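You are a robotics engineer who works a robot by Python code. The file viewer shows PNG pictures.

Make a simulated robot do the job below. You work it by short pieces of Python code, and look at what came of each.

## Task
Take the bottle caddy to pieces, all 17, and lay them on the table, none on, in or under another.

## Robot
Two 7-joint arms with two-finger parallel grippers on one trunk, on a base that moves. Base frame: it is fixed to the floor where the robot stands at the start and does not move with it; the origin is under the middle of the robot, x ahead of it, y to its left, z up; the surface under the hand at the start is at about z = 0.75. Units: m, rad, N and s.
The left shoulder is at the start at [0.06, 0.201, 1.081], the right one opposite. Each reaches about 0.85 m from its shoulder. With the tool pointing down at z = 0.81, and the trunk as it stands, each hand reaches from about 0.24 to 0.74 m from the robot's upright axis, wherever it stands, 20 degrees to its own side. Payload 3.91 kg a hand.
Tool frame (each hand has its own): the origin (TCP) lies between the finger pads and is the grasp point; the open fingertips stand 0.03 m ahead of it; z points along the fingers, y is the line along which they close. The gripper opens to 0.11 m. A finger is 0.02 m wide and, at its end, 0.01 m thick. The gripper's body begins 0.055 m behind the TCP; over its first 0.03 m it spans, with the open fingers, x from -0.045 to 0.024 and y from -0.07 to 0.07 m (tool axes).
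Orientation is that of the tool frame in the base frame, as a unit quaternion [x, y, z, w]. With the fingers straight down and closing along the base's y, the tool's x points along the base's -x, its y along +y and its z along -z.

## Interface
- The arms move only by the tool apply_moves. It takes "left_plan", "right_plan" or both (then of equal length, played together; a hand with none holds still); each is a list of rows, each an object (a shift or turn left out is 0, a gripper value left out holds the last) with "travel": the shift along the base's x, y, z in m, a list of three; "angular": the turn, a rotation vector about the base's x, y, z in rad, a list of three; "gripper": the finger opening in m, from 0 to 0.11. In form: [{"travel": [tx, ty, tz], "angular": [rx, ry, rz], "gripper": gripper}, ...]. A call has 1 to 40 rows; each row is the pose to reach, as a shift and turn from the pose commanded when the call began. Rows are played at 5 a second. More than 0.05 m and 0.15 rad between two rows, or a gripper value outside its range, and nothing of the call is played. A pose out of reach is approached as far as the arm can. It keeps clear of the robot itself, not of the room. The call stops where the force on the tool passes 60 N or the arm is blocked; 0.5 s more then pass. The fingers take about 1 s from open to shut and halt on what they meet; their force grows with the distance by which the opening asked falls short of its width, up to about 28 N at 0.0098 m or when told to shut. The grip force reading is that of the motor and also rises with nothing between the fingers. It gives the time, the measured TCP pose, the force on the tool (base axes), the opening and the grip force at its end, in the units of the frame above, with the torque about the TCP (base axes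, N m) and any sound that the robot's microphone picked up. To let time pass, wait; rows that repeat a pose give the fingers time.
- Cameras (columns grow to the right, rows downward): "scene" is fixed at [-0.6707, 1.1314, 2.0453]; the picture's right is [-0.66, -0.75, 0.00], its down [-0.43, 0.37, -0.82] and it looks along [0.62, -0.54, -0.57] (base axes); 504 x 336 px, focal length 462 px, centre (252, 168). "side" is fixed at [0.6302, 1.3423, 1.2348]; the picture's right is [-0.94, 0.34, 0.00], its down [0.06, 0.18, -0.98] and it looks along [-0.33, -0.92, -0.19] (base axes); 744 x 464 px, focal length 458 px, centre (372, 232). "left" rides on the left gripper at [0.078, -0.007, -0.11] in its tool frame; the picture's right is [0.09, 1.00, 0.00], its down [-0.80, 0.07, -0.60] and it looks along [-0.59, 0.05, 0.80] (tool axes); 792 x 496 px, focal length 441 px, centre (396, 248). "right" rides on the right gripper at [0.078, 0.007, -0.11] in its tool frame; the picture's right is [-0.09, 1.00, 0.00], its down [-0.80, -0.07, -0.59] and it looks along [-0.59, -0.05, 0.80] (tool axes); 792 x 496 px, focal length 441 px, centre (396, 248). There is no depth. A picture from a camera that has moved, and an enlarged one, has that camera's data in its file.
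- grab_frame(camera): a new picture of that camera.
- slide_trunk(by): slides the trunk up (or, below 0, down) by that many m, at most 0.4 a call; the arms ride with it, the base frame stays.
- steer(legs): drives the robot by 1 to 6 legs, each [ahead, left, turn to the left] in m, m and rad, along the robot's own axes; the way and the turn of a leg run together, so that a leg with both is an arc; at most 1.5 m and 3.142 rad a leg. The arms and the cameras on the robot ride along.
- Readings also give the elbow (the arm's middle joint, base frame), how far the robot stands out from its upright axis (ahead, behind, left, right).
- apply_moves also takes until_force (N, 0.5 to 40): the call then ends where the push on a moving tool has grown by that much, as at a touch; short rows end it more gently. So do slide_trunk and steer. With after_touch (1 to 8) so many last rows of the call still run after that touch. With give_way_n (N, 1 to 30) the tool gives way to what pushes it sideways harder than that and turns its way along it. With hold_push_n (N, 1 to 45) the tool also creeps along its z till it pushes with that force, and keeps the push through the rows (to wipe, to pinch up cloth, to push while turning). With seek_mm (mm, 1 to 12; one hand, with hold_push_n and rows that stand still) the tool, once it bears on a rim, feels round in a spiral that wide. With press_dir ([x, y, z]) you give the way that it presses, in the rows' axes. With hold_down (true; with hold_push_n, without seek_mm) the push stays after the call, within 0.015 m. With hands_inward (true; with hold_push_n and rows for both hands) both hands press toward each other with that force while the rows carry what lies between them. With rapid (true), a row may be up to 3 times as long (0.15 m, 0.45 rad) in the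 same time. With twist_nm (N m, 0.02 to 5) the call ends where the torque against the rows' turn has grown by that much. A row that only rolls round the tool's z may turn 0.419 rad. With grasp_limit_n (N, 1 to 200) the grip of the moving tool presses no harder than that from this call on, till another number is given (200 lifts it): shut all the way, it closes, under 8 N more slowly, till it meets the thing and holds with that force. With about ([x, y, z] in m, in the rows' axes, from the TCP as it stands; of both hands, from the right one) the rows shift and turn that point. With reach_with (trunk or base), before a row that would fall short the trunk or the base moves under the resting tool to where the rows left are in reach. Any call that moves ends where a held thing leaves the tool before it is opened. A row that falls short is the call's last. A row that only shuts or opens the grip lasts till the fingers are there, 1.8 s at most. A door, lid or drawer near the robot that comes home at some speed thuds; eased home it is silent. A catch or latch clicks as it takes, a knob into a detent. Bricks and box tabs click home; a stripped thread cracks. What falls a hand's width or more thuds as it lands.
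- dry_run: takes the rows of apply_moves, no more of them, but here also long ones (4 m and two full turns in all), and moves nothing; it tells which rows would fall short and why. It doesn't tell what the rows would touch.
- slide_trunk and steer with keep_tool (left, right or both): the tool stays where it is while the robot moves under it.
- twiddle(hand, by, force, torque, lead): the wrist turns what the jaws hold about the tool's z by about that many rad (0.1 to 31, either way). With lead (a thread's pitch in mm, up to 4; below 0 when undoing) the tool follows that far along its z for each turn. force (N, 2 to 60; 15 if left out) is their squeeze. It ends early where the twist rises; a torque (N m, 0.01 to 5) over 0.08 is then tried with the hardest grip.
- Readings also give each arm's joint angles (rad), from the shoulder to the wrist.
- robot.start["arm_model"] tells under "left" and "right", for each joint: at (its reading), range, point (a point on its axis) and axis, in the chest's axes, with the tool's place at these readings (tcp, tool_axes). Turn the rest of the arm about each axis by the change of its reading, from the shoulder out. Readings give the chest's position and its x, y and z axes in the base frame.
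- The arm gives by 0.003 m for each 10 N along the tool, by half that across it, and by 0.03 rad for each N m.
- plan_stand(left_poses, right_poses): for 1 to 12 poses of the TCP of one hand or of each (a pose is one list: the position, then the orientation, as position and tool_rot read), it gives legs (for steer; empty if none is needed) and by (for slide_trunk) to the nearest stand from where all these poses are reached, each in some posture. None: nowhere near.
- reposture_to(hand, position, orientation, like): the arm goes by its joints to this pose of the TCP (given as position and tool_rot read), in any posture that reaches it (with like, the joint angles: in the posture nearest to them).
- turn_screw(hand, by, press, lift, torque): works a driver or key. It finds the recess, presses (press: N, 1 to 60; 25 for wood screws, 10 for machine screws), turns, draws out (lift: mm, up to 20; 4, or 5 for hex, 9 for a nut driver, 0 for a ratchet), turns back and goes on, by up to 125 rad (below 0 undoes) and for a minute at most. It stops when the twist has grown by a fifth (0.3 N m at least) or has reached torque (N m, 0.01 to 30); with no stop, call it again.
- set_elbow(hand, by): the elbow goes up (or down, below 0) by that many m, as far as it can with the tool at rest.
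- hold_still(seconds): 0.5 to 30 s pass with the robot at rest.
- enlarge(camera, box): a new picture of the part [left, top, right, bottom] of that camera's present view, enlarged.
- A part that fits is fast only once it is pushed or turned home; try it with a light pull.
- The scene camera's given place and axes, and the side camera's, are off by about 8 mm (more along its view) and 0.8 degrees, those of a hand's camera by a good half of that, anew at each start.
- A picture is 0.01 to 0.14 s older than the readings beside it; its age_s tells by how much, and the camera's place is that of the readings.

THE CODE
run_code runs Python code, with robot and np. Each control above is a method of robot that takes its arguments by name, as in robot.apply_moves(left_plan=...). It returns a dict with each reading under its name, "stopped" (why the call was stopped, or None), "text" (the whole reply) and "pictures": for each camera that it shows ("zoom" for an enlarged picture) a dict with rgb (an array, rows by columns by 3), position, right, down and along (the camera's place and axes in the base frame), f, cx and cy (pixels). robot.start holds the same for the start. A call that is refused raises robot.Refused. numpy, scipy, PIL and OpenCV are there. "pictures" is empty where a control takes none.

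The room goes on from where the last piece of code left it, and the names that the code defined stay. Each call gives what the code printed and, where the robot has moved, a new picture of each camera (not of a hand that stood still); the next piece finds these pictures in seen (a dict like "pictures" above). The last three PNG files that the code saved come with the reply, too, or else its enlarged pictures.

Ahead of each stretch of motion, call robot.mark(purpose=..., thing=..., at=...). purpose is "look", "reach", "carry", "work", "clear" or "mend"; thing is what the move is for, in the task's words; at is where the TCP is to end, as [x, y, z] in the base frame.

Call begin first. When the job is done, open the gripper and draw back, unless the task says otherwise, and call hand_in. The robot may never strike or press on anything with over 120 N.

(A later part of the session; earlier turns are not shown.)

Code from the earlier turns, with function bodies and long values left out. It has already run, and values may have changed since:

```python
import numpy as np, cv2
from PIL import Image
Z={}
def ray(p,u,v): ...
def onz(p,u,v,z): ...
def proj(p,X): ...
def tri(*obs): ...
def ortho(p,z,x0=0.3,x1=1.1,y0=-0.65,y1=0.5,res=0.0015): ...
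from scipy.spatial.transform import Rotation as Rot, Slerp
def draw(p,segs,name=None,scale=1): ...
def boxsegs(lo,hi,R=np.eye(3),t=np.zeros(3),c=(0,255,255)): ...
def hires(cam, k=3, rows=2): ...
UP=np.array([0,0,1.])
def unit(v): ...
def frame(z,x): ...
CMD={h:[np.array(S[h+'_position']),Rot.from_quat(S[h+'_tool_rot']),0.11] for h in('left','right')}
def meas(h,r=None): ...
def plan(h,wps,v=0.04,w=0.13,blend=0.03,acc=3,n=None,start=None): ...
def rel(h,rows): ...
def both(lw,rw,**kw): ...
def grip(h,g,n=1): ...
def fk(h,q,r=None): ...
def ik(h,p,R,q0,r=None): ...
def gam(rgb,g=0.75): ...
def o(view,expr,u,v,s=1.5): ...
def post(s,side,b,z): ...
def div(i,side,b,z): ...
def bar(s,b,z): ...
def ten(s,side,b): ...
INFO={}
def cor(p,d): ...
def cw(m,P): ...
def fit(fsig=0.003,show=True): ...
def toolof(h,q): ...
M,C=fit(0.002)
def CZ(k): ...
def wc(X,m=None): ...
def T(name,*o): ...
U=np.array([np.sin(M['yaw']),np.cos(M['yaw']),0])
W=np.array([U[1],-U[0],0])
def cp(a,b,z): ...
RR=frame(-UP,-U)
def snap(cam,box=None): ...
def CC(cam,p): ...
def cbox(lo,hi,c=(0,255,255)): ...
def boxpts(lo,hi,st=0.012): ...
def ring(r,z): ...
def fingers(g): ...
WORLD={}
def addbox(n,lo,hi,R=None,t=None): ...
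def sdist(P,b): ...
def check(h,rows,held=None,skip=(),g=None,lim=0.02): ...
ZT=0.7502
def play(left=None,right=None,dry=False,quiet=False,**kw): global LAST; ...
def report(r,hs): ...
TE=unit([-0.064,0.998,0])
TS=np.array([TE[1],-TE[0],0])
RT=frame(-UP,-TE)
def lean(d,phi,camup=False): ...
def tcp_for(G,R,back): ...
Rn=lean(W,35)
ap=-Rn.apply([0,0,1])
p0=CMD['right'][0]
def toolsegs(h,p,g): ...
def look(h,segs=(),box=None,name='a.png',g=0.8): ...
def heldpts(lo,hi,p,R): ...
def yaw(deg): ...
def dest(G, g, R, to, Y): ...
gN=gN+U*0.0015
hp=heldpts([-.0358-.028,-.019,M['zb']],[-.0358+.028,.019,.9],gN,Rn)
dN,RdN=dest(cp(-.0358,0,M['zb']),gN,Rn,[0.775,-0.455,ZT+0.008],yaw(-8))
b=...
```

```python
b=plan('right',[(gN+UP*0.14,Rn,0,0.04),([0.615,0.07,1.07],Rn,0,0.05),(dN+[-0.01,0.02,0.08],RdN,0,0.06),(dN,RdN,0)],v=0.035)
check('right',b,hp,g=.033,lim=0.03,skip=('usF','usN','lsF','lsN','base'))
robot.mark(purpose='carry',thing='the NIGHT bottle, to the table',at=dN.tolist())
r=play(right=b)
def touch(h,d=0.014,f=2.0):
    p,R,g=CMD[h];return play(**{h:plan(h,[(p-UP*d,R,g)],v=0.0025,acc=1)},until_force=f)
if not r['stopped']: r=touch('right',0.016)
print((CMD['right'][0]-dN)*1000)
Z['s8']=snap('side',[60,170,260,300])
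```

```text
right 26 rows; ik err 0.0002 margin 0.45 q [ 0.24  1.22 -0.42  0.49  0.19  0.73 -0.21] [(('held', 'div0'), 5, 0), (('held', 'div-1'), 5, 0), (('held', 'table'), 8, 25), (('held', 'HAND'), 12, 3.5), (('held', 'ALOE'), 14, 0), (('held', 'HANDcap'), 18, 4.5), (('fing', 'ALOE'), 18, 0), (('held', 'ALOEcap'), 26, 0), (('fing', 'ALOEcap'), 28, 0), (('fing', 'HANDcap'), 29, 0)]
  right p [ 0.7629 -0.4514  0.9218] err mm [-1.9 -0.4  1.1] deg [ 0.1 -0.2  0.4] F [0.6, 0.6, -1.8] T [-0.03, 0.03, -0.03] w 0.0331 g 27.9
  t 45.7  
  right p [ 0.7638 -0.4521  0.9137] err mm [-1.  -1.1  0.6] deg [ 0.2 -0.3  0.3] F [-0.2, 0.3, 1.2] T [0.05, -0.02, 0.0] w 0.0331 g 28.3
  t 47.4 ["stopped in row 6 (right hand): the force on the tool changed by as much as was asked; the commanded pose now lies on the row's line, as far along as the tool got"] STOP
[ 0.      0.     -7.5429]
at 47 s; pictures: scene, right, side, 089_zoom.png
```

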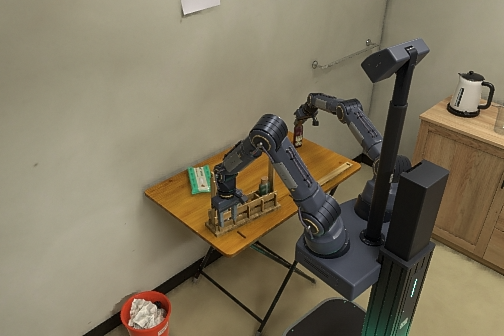

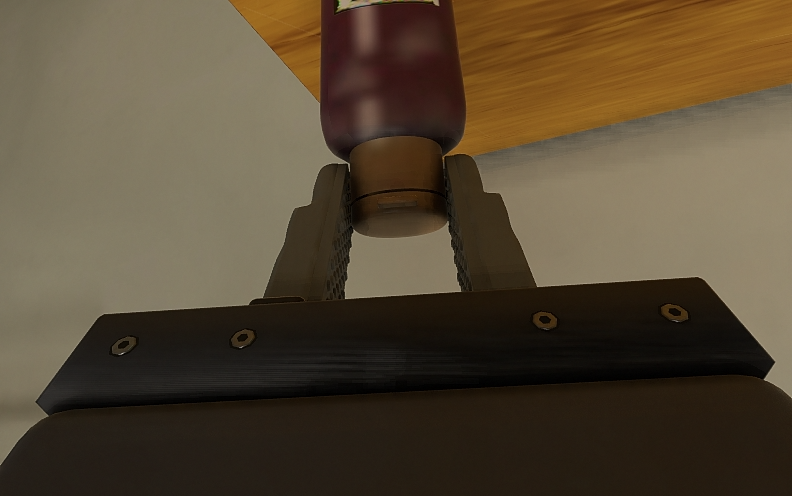

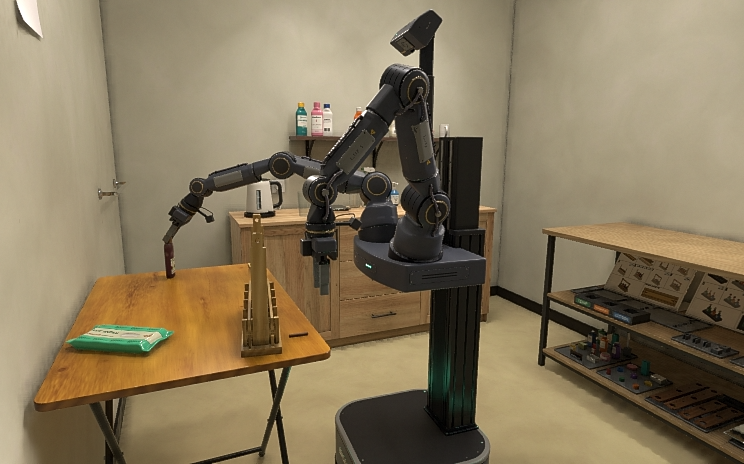

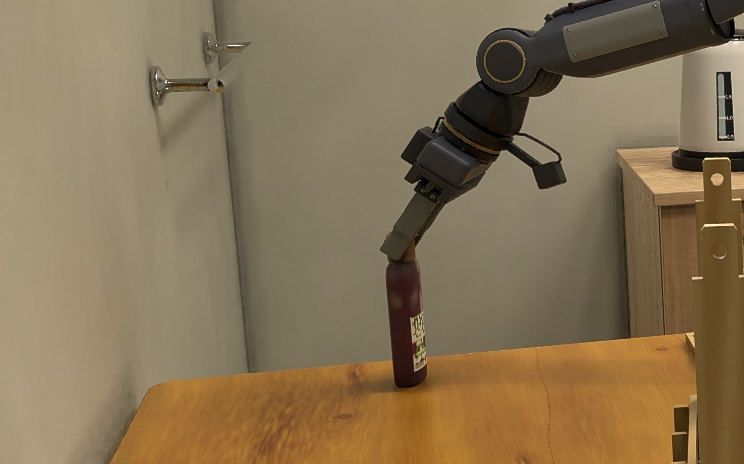

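```python
print([wc(onz(CZ('l6'),u,v,z)) for u,v,z in[(62,258,.898),(321,292,.898),(205,226,.9),(200,334,.9),(412,280,.866),(645,305,.866),(535,208,.858),(530,364,.87)]])
def addbottle(n,xy,Y,ha,hb,h):
    addbox(n,[-ha,-hb,ZT],[ha,hb,ZT+h],Y.as_matrix()@np.stack([U,W,UP],1),[xy[0],xy[1],0])
addbottle('NIGHT',[0.775,-0.455],yaw(-8),.028,.019,.158)
addbox('TALC',[.108-.027,-.02,M['zb']],[.108+.027,.02,.873]);del WORLD['TALCcap']
gA=tcp_for(cp(0.0365,0.0,0.892),Rn,0.012)+U*0.001
p0,R_,_=CMD['right']
b=plan('right',[(p0-R_.apply([0,0,0.05]),R_,0.055,0.03),([0.60,-0.15,1.09],Rn,0.07,0.08),([0.50,0.12,1.09],Rn,0.072,0.05),(gA+ap*0.06,Rn,0.074,0.03),(gA,Rn,0.074)],start=(p0,R_,0.055))
check('right',b,lim=0.03)
```

```text
[array([0.0093, 0.    , 0.898 ]), array([ 0.0642, -0.0024,  0.898 ]), array([ 0.039 , -0.0137,  0.9   ]), array([0.0396, 0.0112, 0.9   ]), array([0.0821, 0.0059, 0.866 ]), array([0.1358, 0.0021, 0.866 ]), array([ 0.1074, -0.0132,  0.858 ]), array([0.1118, 0.0198, 0.87  ])]
right 25 rows; ik err 0.0001 margin 0.56 q [-1.29  1.41 -0.79  1.31  0.1   0.55  1.  ] [(('fing', 'NIGHT'), -2, 0.5), (('fing', 'TALC'), 3, 24), (('fing', 'ALOE'), 5, 24), (('fing', 'ALOEcap'), 17, 24), (('fing', 'tenR'), 28, 16)]
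at 47 s; pictures: none, as the robot has not moved
```

```python
robot.mark(purpose='clear',thing='the NIGHT bottle',at=(p0-R_.apply([0,0,0.05])).tolist())
r=play(right=grip('right',0.055),quiet=True)
robot.mark(purpose='reach',thing='the ALOE bottle',at=gA.tolist())
r=play(right=b)
Z['R9']=look('right',cbox([0.0365-.0275,-.0135,.882],[0.0365+.0275,.0135,.90]))
```

```text
right p [0.5059 0.184  0.9107] err mm [-1.5  0.8  4. ] deg [ 0.6 -0.6  0.4] F [-0.7, -0.9, 8.3] T [0.4, -0.09, 0.05] w 0.0739 g 0.0
  t 53.7  
tool in caddy [ 0.0388 -0.011   0.9108]
at 54 s; pictures: scene, right, side, a.png
```

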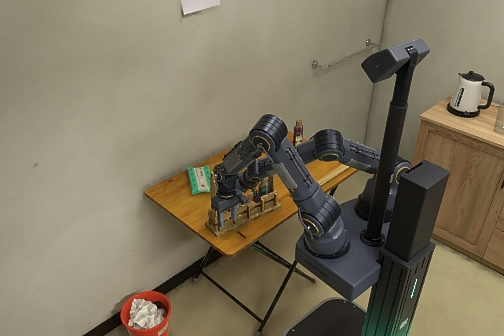

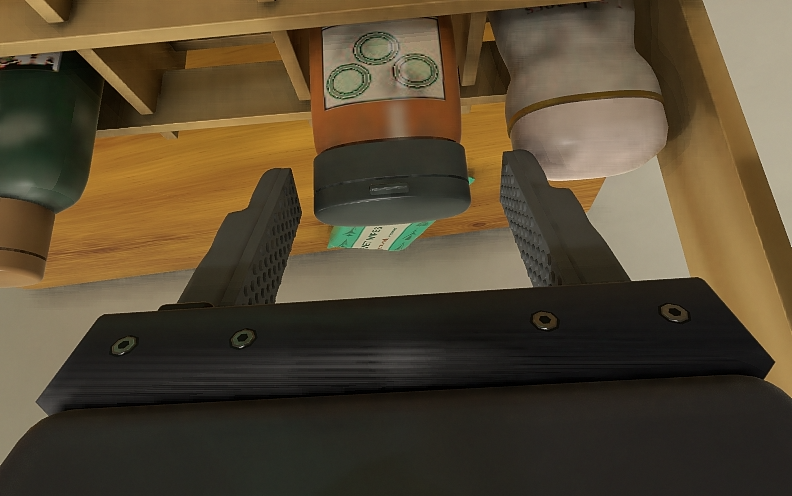

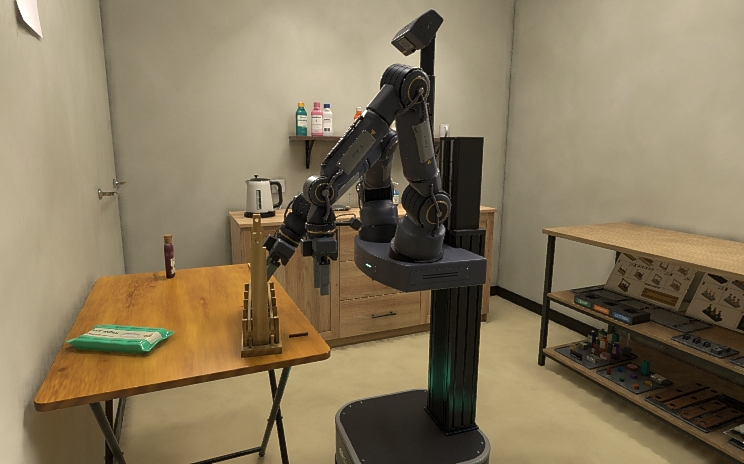

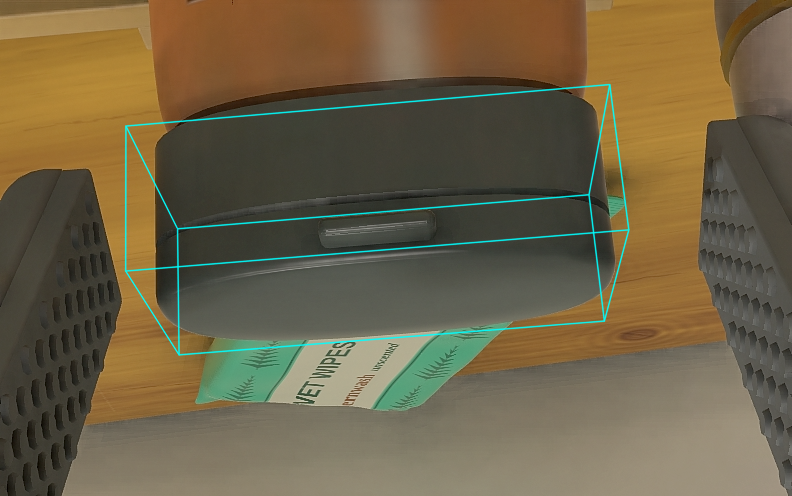

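```python
Z['R9t']=snap('right',[480,0,720,200])
gA=gA+UP*0.0045-U*0.001
robot.mark(purpose='reach',thing='the ALOE bottle',at=gA.tolist())
r=play(right=[(gA,Rn,0.066),(gA,Rn,0.0)])
hp=heldpts([.0365-.029,-.018,M['zb']],[.0365+.029,.018,.88],gA,Rn)
for k in('ALOE','ALOEcap'): del WORLD[k]
addbox('TALC',[.108-.027,-.02,M['zb']],[.108+.027,.02,.886])
dA,RdA=dest(cp(.0365,0,M['zb']),gA,Rn,[0.775,-0.35,ZT+0.005],yaw(0))
b=plan('right',[(gA+UP*0.15,Rn,0,0.05),([0.615,0.10,1.07],Rn,0,0.05),([0.66,-0.1,1.06],Rn,0,0.06),(dA+[-0.005,0.015,0.07],RdA,0,0.06),(dA,RdA,0)],v=0.035)
check('right',b,hp,g=.055,lim=0.03,skip=('usF','usN','lsF','lsN','base'))
if 0.048<r['right_grip_width']<0.06 and abs(r['right_wrist_force'][2])<4:
    robot.mark(purpose='carry',thing='the ALOE bottle, to the table',at=dA.tolist())
    r=play(right=b)
    if not r['stopped']: r=touch('right',0.012)
    print((CMD['right'][0]-dA)*1000)
```

```text
right p [0.5069 0.1808 0.9115] err mm [-0.4 -1.4  0.3] deg [-0.1  0.1  0.1] F [-0.6, 0.8, 0.2] T [0.03, -0.02, 0.02] w 0.0542 g 27.8
  t 55.7  
right 25 rows; ik err 0.0001 margin 0.70 q [ 0.1   1.17 -0.35  0.76  0.12  0.54 -0.23] [(('held', 'div1'), 3, 0), (('held', 'div0'), 4, 0), (('held', 'table'), 5, 24), (('fing', 'TALC'), 10, 0), (('held', 'TALC'), 16, 0)]
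  right p [ 0.7638 -0.3481  0.8993] err mm [-0.9  0.9  0.9] deg [-0.1  0.2  0.1] F [-0.2, 0.4, -0.6] T [0.03, 0.02, 0.01] w 0.0542 g 28.1
  t 61.7  
  right p [ 0.7632 -0.3492  0.8936] err mm [-1.5 -0.2  0.5] deg [0.  0.1 0.1] F [-0.1, -0.1, -0.5] T [0.05, -0.03, -0.03] w 0.0542 g 28.0
  t 63.2 ["stopped in row 5 (right hand): the force on the tool changed by as much as was asked; the commanded pose now lies on the row's line, as far along as the tool got"] STOP
[ 0.    0.   -5.28]
at 63 s; pictures: scene, right, side, 095_zoom.png
```

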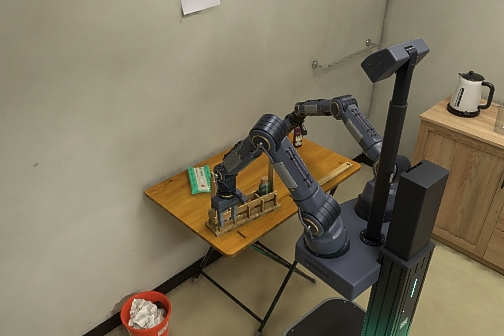

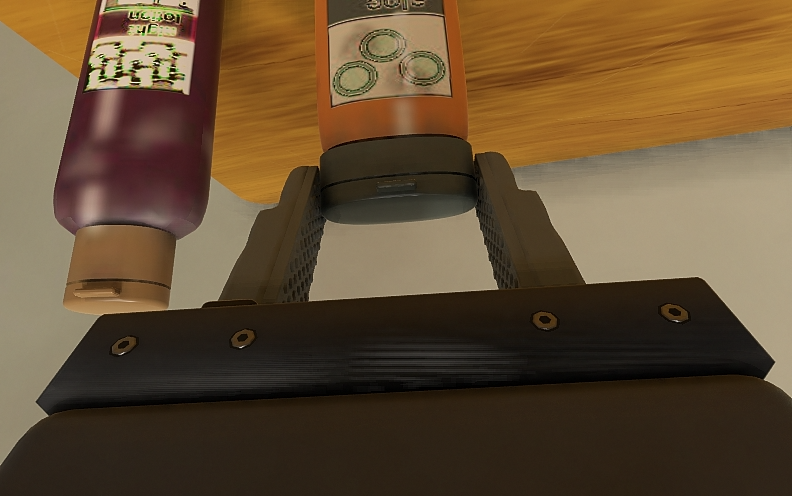

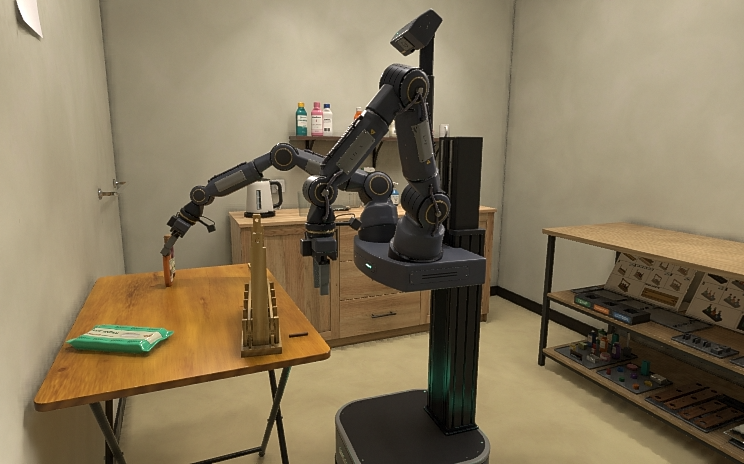

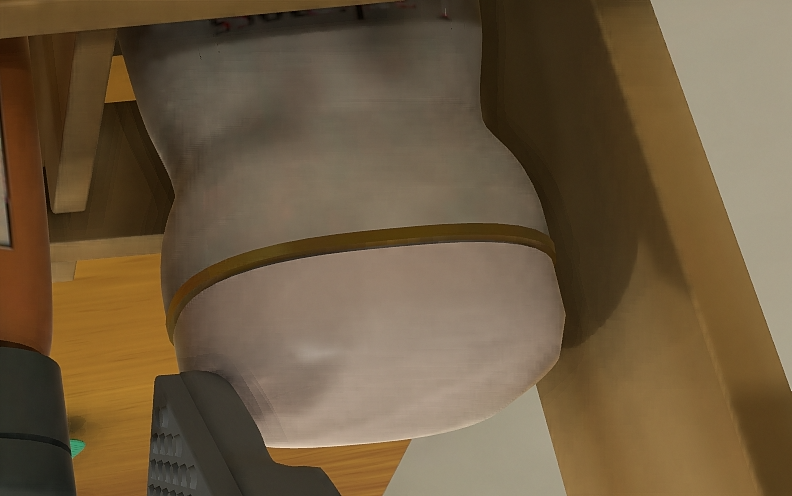

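```python
INFO['R9t']=('right',None,9)
T('ring front',('R9t',375,237),('l6',535,212))
def onb(p,u,v,b):
    o_,d=ray(p,u,v);t=(b-wc(o_)[1])/(d@W);return wc(o_+d*t)
def ona(p,u,v,a):
    o_,d=ray(p,u,v);t=(a-wc(o_)[0])/(d@U);return wc(o_+d*t)
q=CZ('R9t');print(onb(q,168,335,0),onb(q,557,265,0),onb(q,390,438,0.008),onb(q,175,195,0),onb(q,484,122,0))
addbottle('ALOE',[0.775,-0.35],yaw(0),.029,.018,.133)
Rt=lean(U,32);gT=tcp_for(cp(0.1085,0.001,0.868),Rt,0.011)
p0,R_,_=CMD['right'];apT=-Rt.apply([0,0,1])
def mid(A,B,f): return Rot.from_rotvec((B*A.inv()).as_rotvec()*f)*A
b=plan('right',[(p0-R_.apply([0,0,0.05]),R_,0.072,0.03),([0.60,-0.10,1.10],mid(R_,Rt,0.3),0.07,0.08),([0.53,0.16,1.10],mid(R_,Rt,0.85),0.066,0.05),(gT+apT*0.08+UP*0.02,Rt,0.064,0.04),(gT,Rt,0.062)],start=(p0,R_,0.072))
check('right',b,lim=0.04)
play(right=b,dry=True)
```

```text
ring front [0.5077 0.252  0.8709] caddy [ 0.1061 -0.0166  0.8709] [1.4, 1.4]
[ 0.0803 -0.      0.8736] [ 0.1376 -0.      0.8676] [0.1122 0.008  0.8892] [0.0848 0.     0.8495] [0.1331 0.     0.8413]
right 24 rows; ik err 0.0001 margin 0.74 q [-0.52  1.32  0.15  1.04 -0.    0.63 -0.94] [(('fing', 'ALOE'), 6, 0.5), (('fing', 'TALC'), 10, 22.5), (('fing', 'usN'), 15, 23), (('fing', 'usF'), 15, 23), (('fing', 'postL'), 22, 23), (('fing', 'NIGHT'), 22, 0), (('fing', 'tenL'), 26, 23), (('body', 'postL'), 33, 23), (('body', 'tenL'), 33, 23), (('fing', 'footL'), 35, 23), (('body', 'tenR'), 35, 19), (('fing', 'div1'), 37, 23)]
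24 rows; every row is in reach
at 63 s; pictures: scene, side
```

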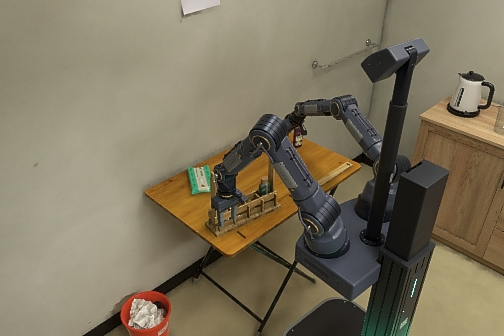

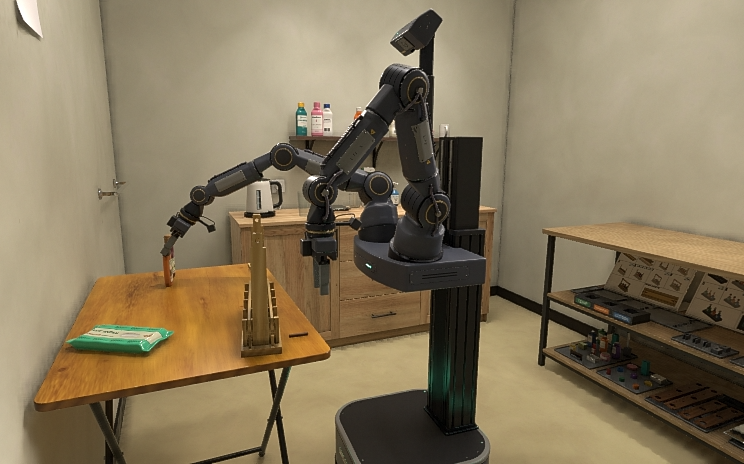

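```python
robot.mark(purpose='clear',thing='the ALOE bottle',at=(p0-R_.apply([0,0,0.05])).tolist())
r=play(right=grip('right',0.072),quiet=True)
robot.mark(purpose='reach',thing='the TALC bottle',at=gT.tolist())
r=play(right=b)
Z['R10']=look('right',cbox([0.1085-.0285,-.0175,.868],[0.1085+.0285,.0175,.872]),box=[256,60,536,280])
```

```text
right p [0.5217 0.2415 0.884 ] err mm [-2.8 -1.2 -0.1] deg [ 0.1 -0.1  0.4] F [-0.5, -0.2, -0.8] T [-0.01, -0.01, -0.02] w 0.0621 g 0.0
  t 70.2  
tool in caddy [ 0.0971 -0.0012  0.884 ]
at 70 s; pictures: scene, right, side, a.png
```

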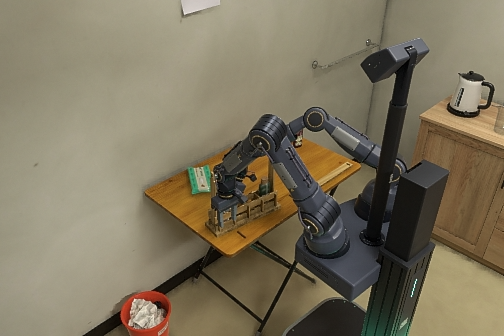

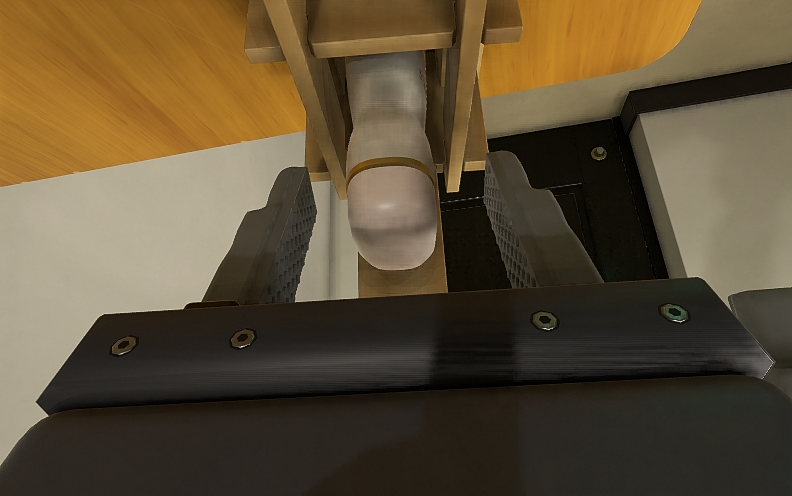

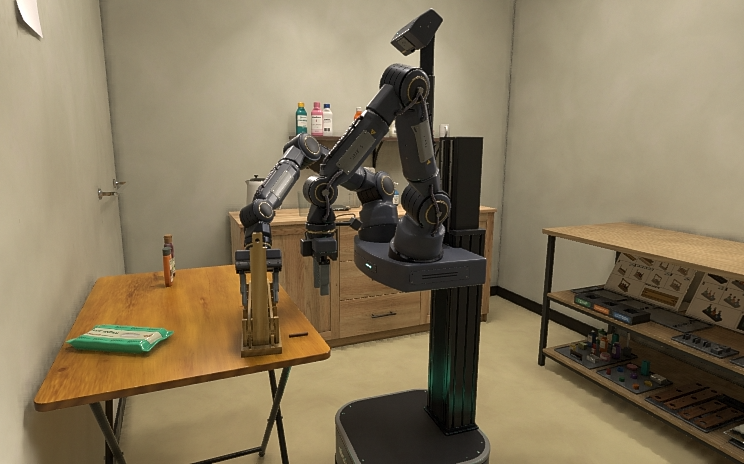

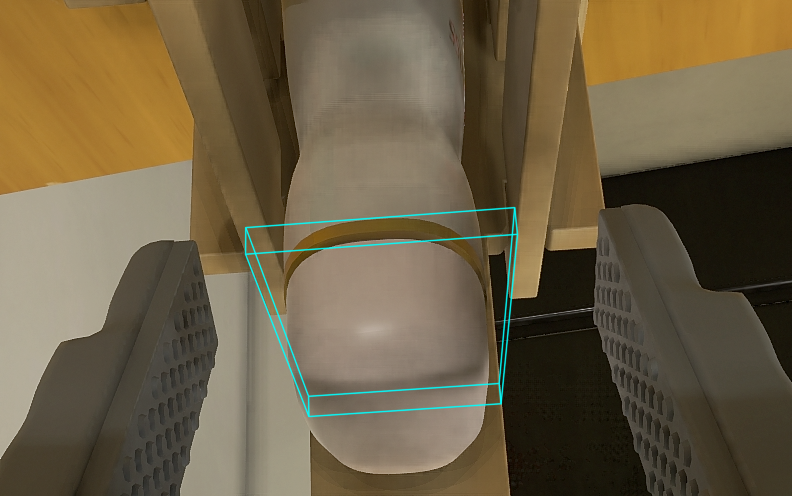

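```python
gT=gT+W*0.0012
r=play(right=[(gT,Rt,0.048),(gT,Rt,0.0)])
hp=heldpts([.1085-.0285,-.017,M['zb']],[.1085+.0285,.017,.885],gT,Rt)
del WORLD['TALC']
Y=yaw(-82);dT,RdT=dest(cp(.1085,0.0,M['zb']),gT,Rt,[0.775,-0.255,ZT+0.005],Y)
b=plan('right',[(gT+UP*0.085-U*0.002,Rt,0,0.01),(gT+UP*0.16-U*0.02+W*0.03,Rt,0,0.04),([0.62,0.10,1.07],mid(Rt,RdT,0.45),0,0.06),([0.69,-0.13,1.04],mid(Rt,RdT,0.9),0,0.06),(dT+[-0.005,0.015,0.07],RdT,0,0.06),(dT,RdT,0)],v=0.035)
check('right',b,hp,g=.035,lim=0.035,skip=('usF','usN','lsF','lsN','base'))
play(right=b,dry=True)
```

```text
right p [0.5236 0.2415 0.8852] err mm [-2.1 -1.1  1.1] deg [0.1 0.  0.2] F [-0.4, 0.3, -0.8] T [0.02, 0.02, 0.01] w 0.0298 g 27.9
  t 71.2  
right 25 rows; ik err 0.0001 margin 0.75 q [ 0.    1.23 -0.31  0.79  0.07  0.54 -0.21] [(('held', 'div1'), 4, 1.5), (('held', 'footL'), 4, 0), (('held', 'postL'), 4, 0), (('held', 'tenL'), 4, 0), (('held', 'table'), 5, 24), (('fing', 'postL'), 18, 0), (('fing', 'tenL'), 19, 0), (('fing', 'ALOE'), 28, 24), (('body', 'postL'), 34, 0), (('body', 'tenL'), 34, 0)]
25 rows; every row is in reach
at 71 s; pictures: scene, right, side
```

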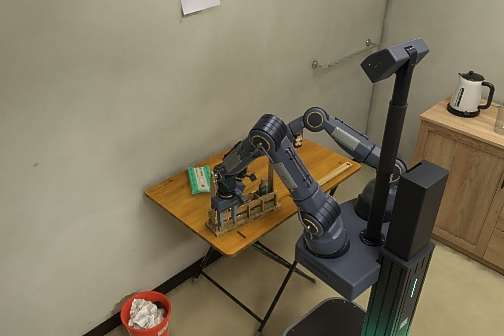

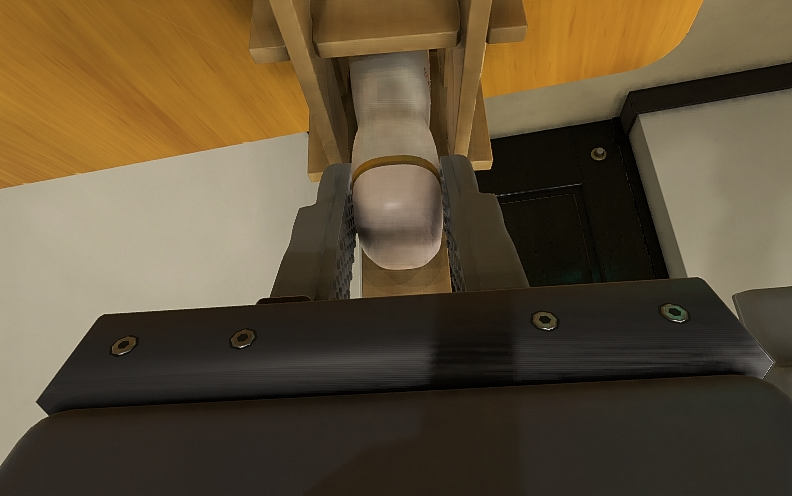

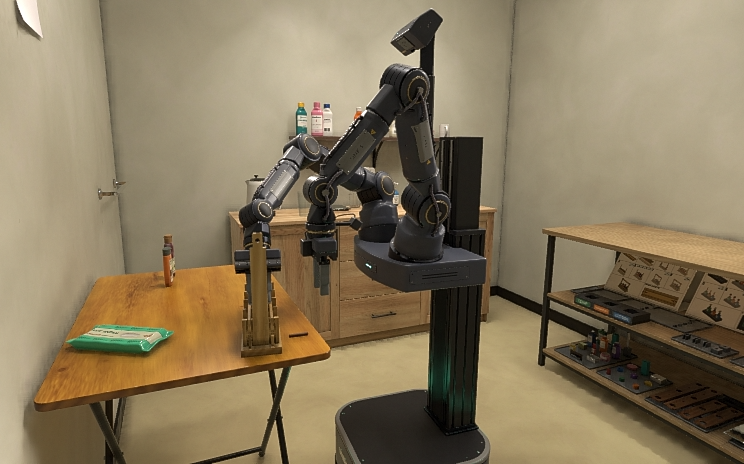

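```python
robot.mark(purpose='carry',thing='the TALC bottle, to the table',at=dT.tolist())
r=play(right=b)
if not r['stopped']: r=touch('right',0.012)
print((CMD['right'][0]-dT)*1000)
addbottle('TALC',[0.775,-0.255],Y,.0285,.016,.122)
Rh=lean(-U,28);gH=tcp_for(cp(-0.1078,0.001,0.9015),Rh,0.011)
p0,R_,_=CMD['right'];apH=-Rh.apply([0,0,1])
b=plan('right',[(p0-R_.apply([0,0,0.06]),R_,0.05,0.03),([0.61,-0.08,1.10],mid(R_,Rh,0.35),0.05,0.07),([0.54,0.08,1.10],mid(R_,Rh,0.85),0.05,0.04),(gH+apH*0.07+UP*0.03,Rh,0.05,0.04),(gH,Rh,0.05)],start=(p0,R_,0.05))
check('right',b,lim=0.05)
play(right=b,dry=True)
```

```text
right p [ 0.7626 -0.259   0.8708] err mm [-2.4 -1.4 -0.4] deg [-0.1  0.1  0.4] F [0.4, -0.4, -0.8] T [0.0, -0.01, 0.02] w 0.0298 g 28.1
  t 77.4  
  right p [ 0.7641 -0.2568  0.8659] err mm [-0.9  0.8 -0.2] deg [-0.  -0.   0.4] F [-0.8, -1.2, 0.7] T [-0.02, 0.01, 0.03] w 0.0298 g 28.0
  t 78.8 ["stopped in row 5 (right hand): the force on the tool changed by as much as was asked; the commanded pose now lies on the row's line, as far along as the tool got"] STOP
[ 0.    0.   -5.16]
right 22 rows; ik err 0.0002 margin 0.23 q [-1.04  1.5  -1.03  1.01  0.37  1.43  2.05] [(('fing', 'HAND'), 4, 21), (('fing', 'TALC'), 7, 0), (('fing', 'HANDcap'), 10, 20.5), (('fing', 'postR'), 20, 21), (('fing', 'ALOE'), 21, 0), (('fing', 'tenR'), 23, 21), (('body', 'postR'), 28, 21), (('body', 'tenR'), 28, 21), (('fing', 'usF'), 48, 21), (('fing', 'usN'), 48, 21), (('body', 'ALOE'), 49, 0)]
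22 rows; every row is in reach
at 79 s; pictures: scene, right, side
```

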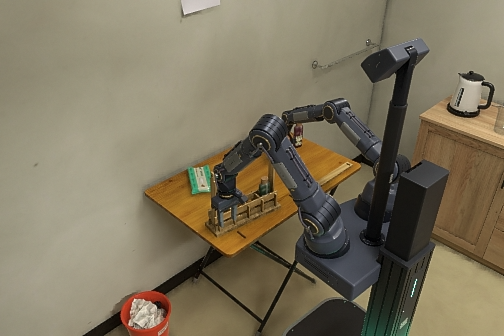

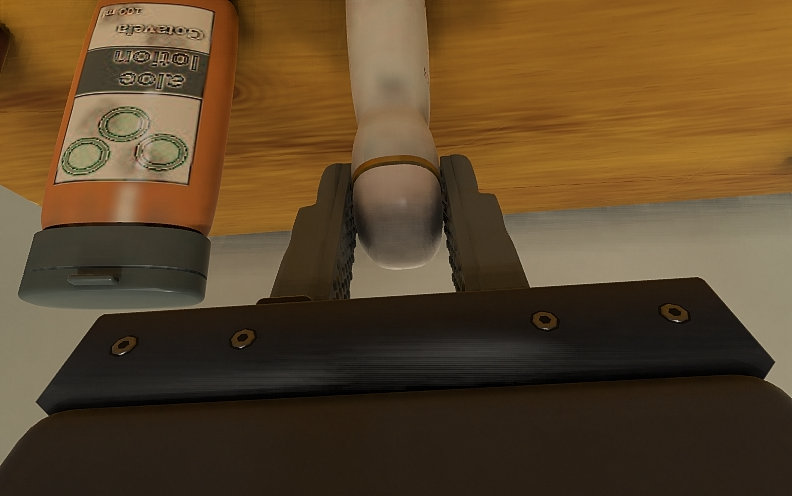

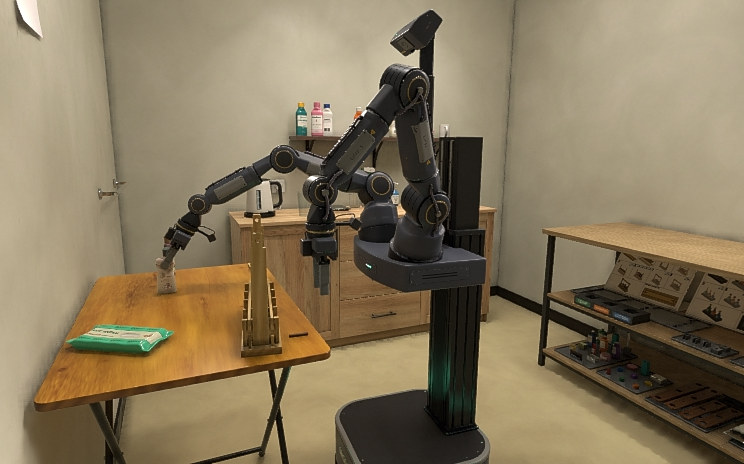

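```python
robot.mark(purpose='clear',thing='the TALC bottle',at=(p0-R_.apply([0,0,0.06])).tolist())
r=play(right=grip('right',0.05),quiet=True)
robot.mark(purpose='reach',thing='the HAND bottle',at=gH.tolist())
r=play(right=b)
print(r['right_elbow'],r['right_joint angles'])
Z['R11']=look('right',cbox([-0.1078-.017,-.0135,.887],[-0.1078+.017,.0135,.911]),box=[256,60,536,280])
```

```text
right p [0.5056 0.0454 0.9186] err mm [-0.1 -0.9  0.3] deg [-0.2  0.1  0.3] F [-0.3, 0.4, -0.1] T [0.01, 0.01, -0.03] w 0.0499 g 0.1
  t 84.5  
[0.2296, 0.0622, 1.2097] [-1.04, 1.487, -1.011, 1.018, 0.346, 1.424, 2.046]
tool in caddy [-0.1002  0.002   0.9174]
at 84 s; pictures: scene, right, side, a.png
```

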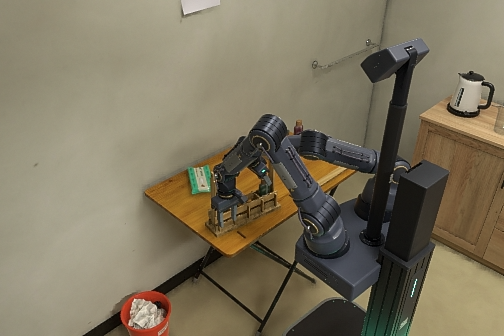

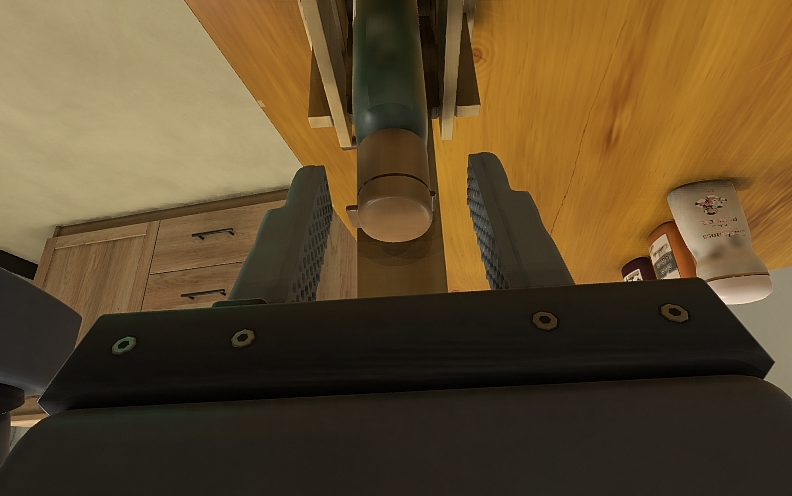

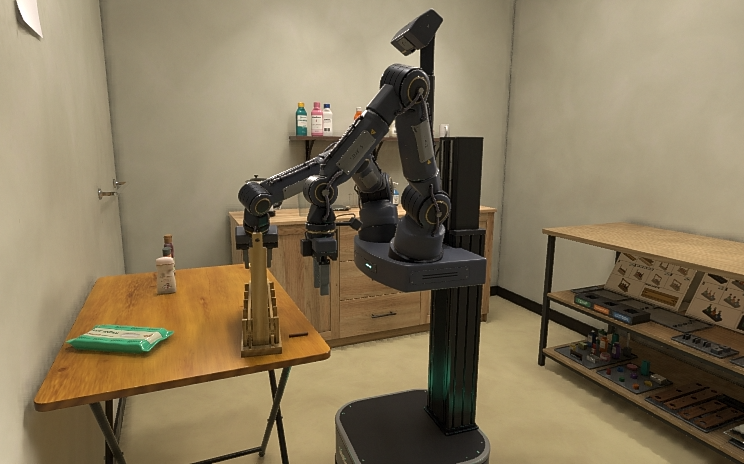

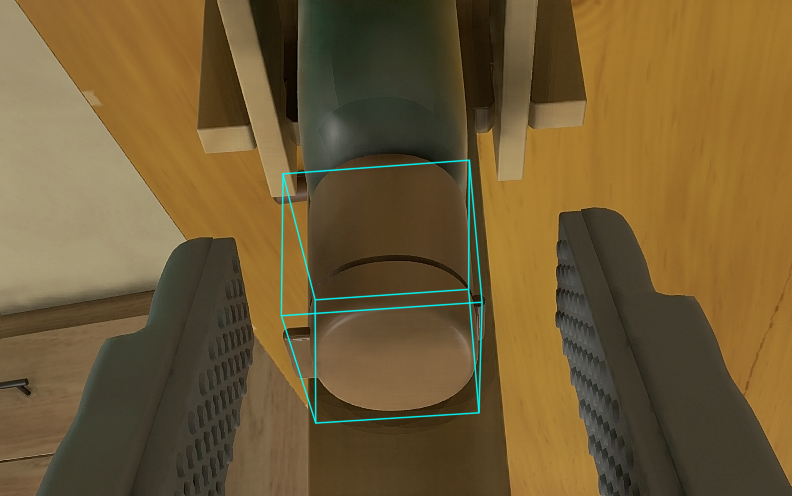

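```python
gH=gH-W*0.0013
r=play(right=[(gH,Rh,0.04),(gH,Rh,0.0)])
hp=heldpts([-.1078-.028,-.016,M['zb']],[-.1078+.028,.016,.885],gH,Rh)
for k in('HAND','HANDcap'): del WORLD[k]
Y=yaw(98);dH,RdH=dest(cp(-.1078,0.0,M['zb']),gH,Rh,[0.768,-0.17,ZT+0.005],Y)
b=plan('right',[(gH+UP*0.085+U*0.002,Rh,0,0.01),(gH+UP*0.15+U*0.015+W*0.05,Rh,0,0.04),([0.66,0.0,1.06],mid(Rh,RdH,0.55),0,0.05),(dH+[-0.01,0.02,0.08],RdH,0,0.05),(dH,RdH,0)],v=0.035)
check('right',b,hp,g=.035,lim=0.045,skip=('usF','usN','lsF','lsN','base'))
play(right=b,dry=True)
Z['R12']=look('right',box=[296,100,496,270])
```

```text
right p [0.5048 0.0437 0.9191] err mm [ 0.4 -2.7  0.8] deg [-0.3  0.3  0.4] F [0.2, 0.5, -0.4] T [0.01, -0.03, 0.02] w 0.0277 g 28.1
  t 86.1  
right 22 rows; ik err 0.0001 margin 0.14 q [-0.24  1.26 -0.56  0.77  0.26  0.7  -0.11] [(('held', 'div-1'), 4, 1.5), (('held', 'table'), 5, 21), (('held', 'footR'), 5, 0), (('held', 'postR'), 5, 0), (('held', 'tenR'), 5, 0), (('fing', 'postR'), 19, 0), (('fing', 'tenR'), 20, 0), (('body', 'postR'), 28, 0), (('body', 'tenR'), 28, 0), (('fing', 'TALC'), 41, 21)]
22 rows; every row is in reach
tool in caddy [-0.1003  0.0014  0.9198]
at 86 s; pictures: scene, right, side, a.png
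```

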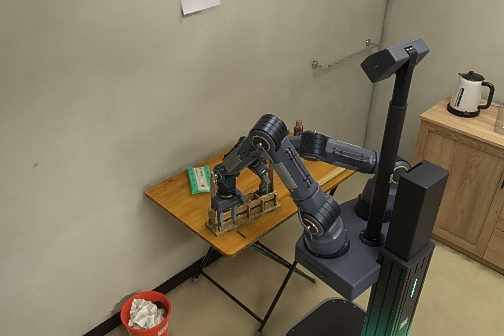

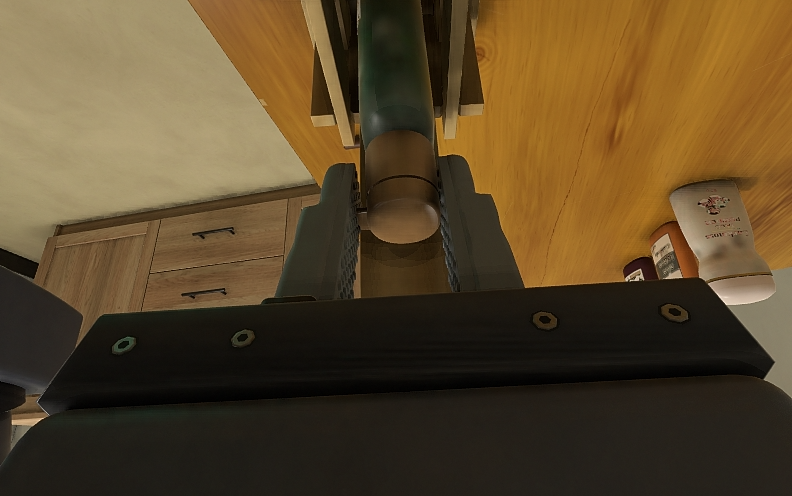

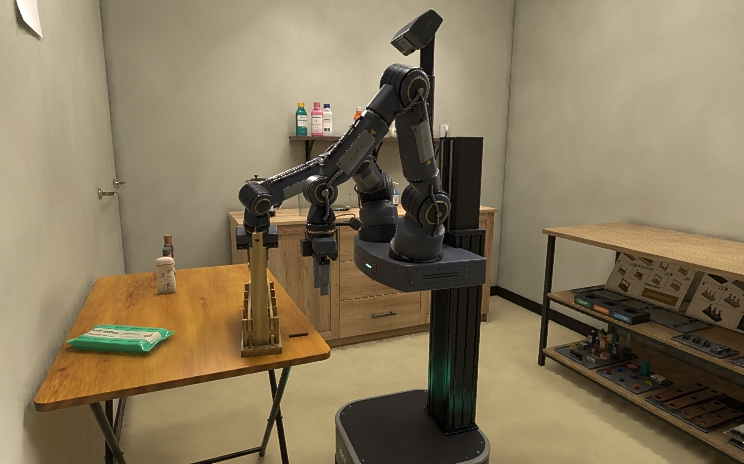

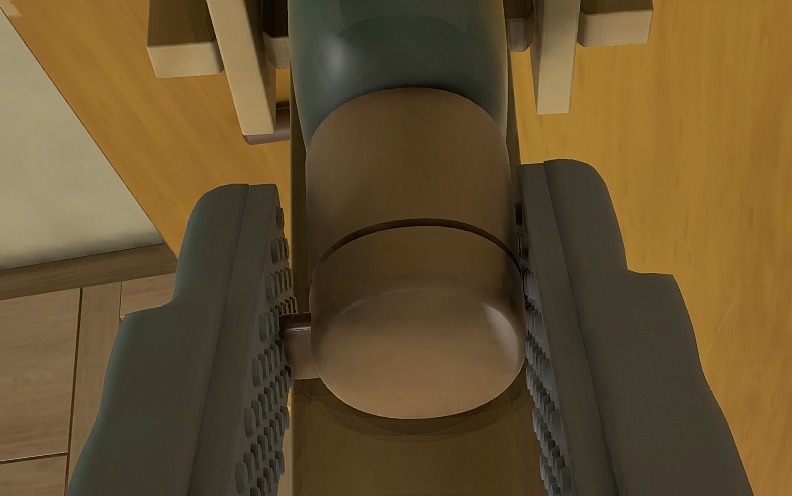

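```python
Z['R12b']=snap('right',[296,0,496,260])
robot.mark(purpose='carry',thing='the HAND bottle, to the table',at=dH.tolist())
r=play(right=b)
Z['R13b']=snap('right',[296,0,496,260])
Image.fromarray(np.hstack([gam(Z['R12b']['rgb']),gam(Z['R13b']['rgb'])])).save('a.png')
```

```text
right p [ 0.7587 -0.1726  0.9044] err mm [-0.4 -1.9 -1. ] deg [0.  0.1 0.2] F [0.6, -0.6, -0.4] T [-0.01, 0.01, 0.0] w 0.0277 g 27.6
  t 91.0
at 91 s; pictures: scene, right, side, a.png
```

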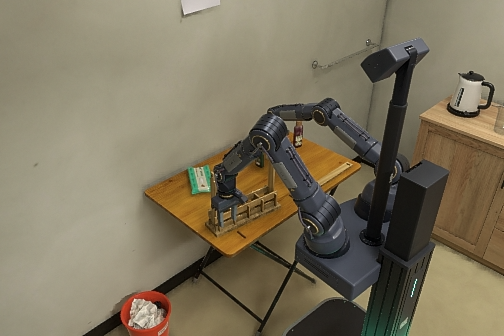

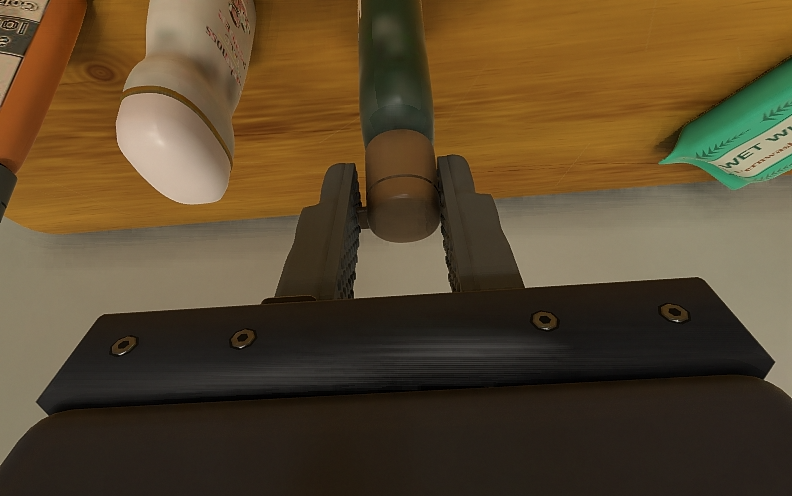

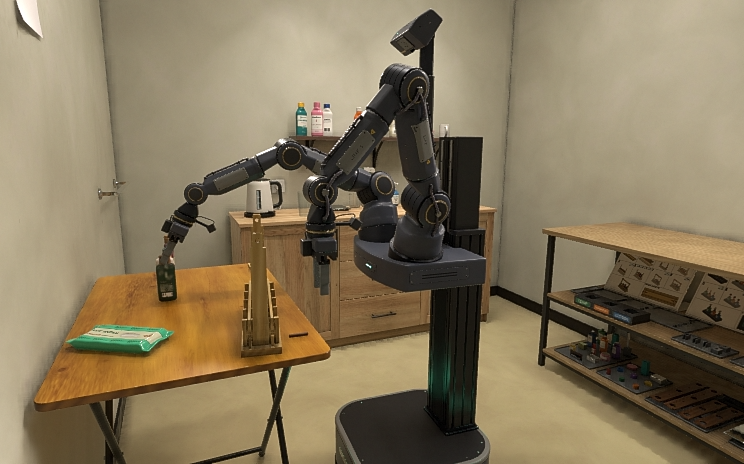

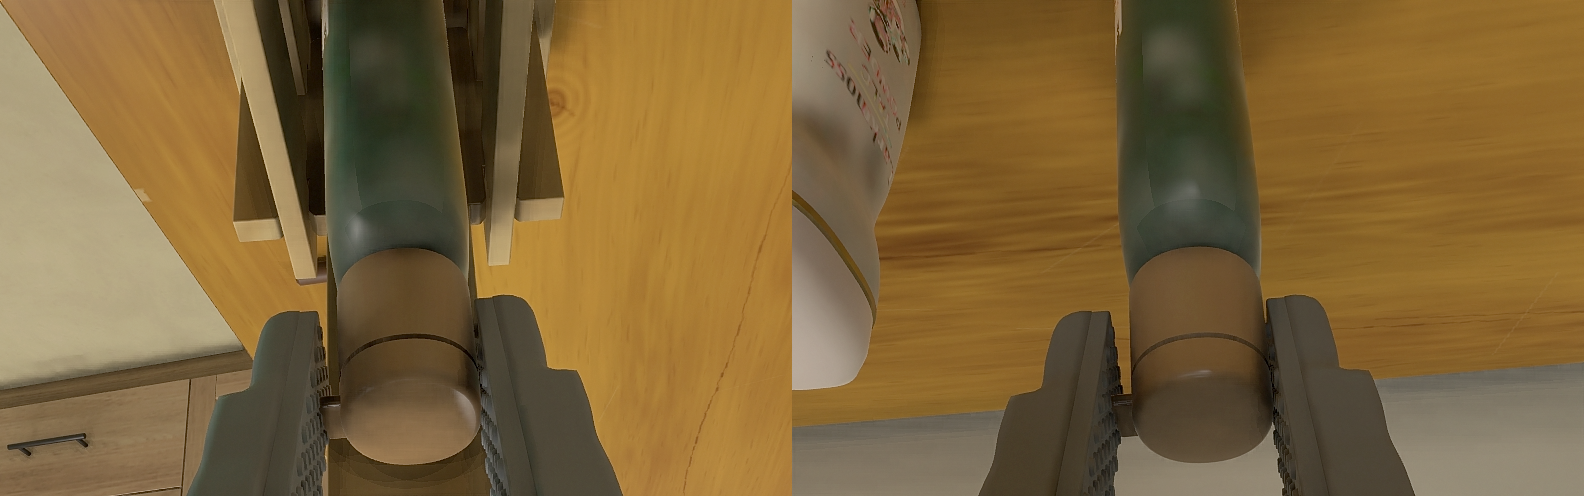

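```python
r=touch('right',0.012)
print((CMD['right'][0]-dH)*1000)
addbottle('HAND',[0.768,-0.17],Y,.028,.016,.143)
DEPTH=0.011
gS=cp(0.019,-M['bs']+0.001,M['zu']-DEPTH+0.03)
p0,R_,_=CMD['right']
b=plan('right',[(p0-R_.apply([0,0,0.06]),R_,0.048,0.03),([0.61,-0.03,1.09],mid(R_,RR,0.45),0.04,0.07),(gS+[0.02,-0.005,0.22],mid(R_,RR,0.9),0.03,0.06),(gS+UP*0.1,RR,0.024,0.04),(gS,RR,0.022)],start=(p0,R_,0.048))
check('right',b,lim=0.04)
```

```text
right p [ 0.7582 -0.1722  0.9009] err mm [-0.9 -1.5 -0.5] deg [0.  0.1 0.2] F [1.0, 0.2, 1.2] T [-0.04, -0.06, 0.01] w 0.0277 g 28.0
  t 92.2 ["stopped in row 4 (right hand): the force on the tool changed by as much as was asked; the commanded pose now lies on the row's line, as far along as the tool got"] STOP
[ 0.    0.   -3.96]
right 20 rows; ik err 0.0002 margin 0.64 q [-0.78  1.35 -0.23  1.03 -0.05  1.   -0.74] [(('fing', 'div0'), 6, 19), (('fing', 'usN'), 7, 18.5), (('fing', 'HAND'), 8, 0), (('fing', 'usF'), 25, 19), (('fing', 'lsN'), 35, 19), (('fing', 'TALC'), 36, 0), (('fing', 'div1'), 40, 19)]
at 92 s; pictures: scene, side
```

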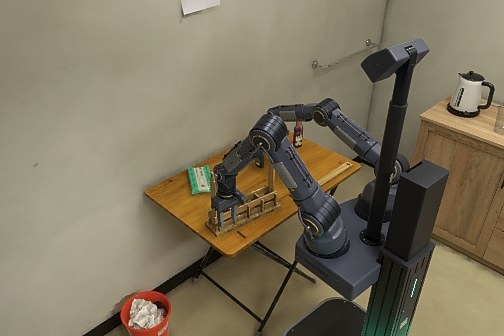

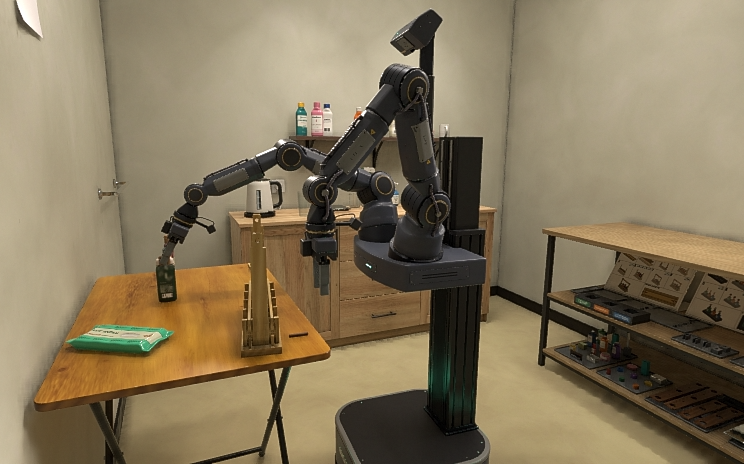

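```python
gS=cp(0.021,-M['bs']+0.0015,M['zu']-DEPTH+0.03)
b=plan('right',[(p0-R_.apply([0,0,0.06]),R_,0.048,0.03),([0.61,-0.03,1.09],mid(R_,RR,0.45),0.04,0.07),(gS+[0.02,-0.005,0.22],mid(R_,RR,0.9),0.03,0.06),(gS+UP*0.1,RR,0.028,0.04),(gS,RR,0.026)],start=(p0,R_,0.048),acc=4)
robot.mark(purpose='clear',thing='the HAND bottle',at=(p0-R_.apply([0,0,0.06])).tolist())
r=play(right=grip('right',0.048),quiet=True)
robot.mark(purpose='reach',thing='the near upper slat',at=gS.tolist())
r=play(right=b)
def wsegs(*names):
    return sum([boxsegs(*WORLD[n]) for n in names],[])
Z['R14']=look('right',wsegs('usN','div0','div1'),box=[276,110,516,290])
```

```text
right p [0.4913 0.1694 0.8575] err mm [-0.5  1.3 -0.2] deg [ 0.2 -0.   0.2] F [-0.4, -0.2, -0.8] T [0.01, 0.02, 0.0] w 0.0266 g 0.1
  t 98.3  
tool in caddy [ 0.0206 -0.0251  0.8589]
at 98 s; pictures: scene, right, side, a.png
```

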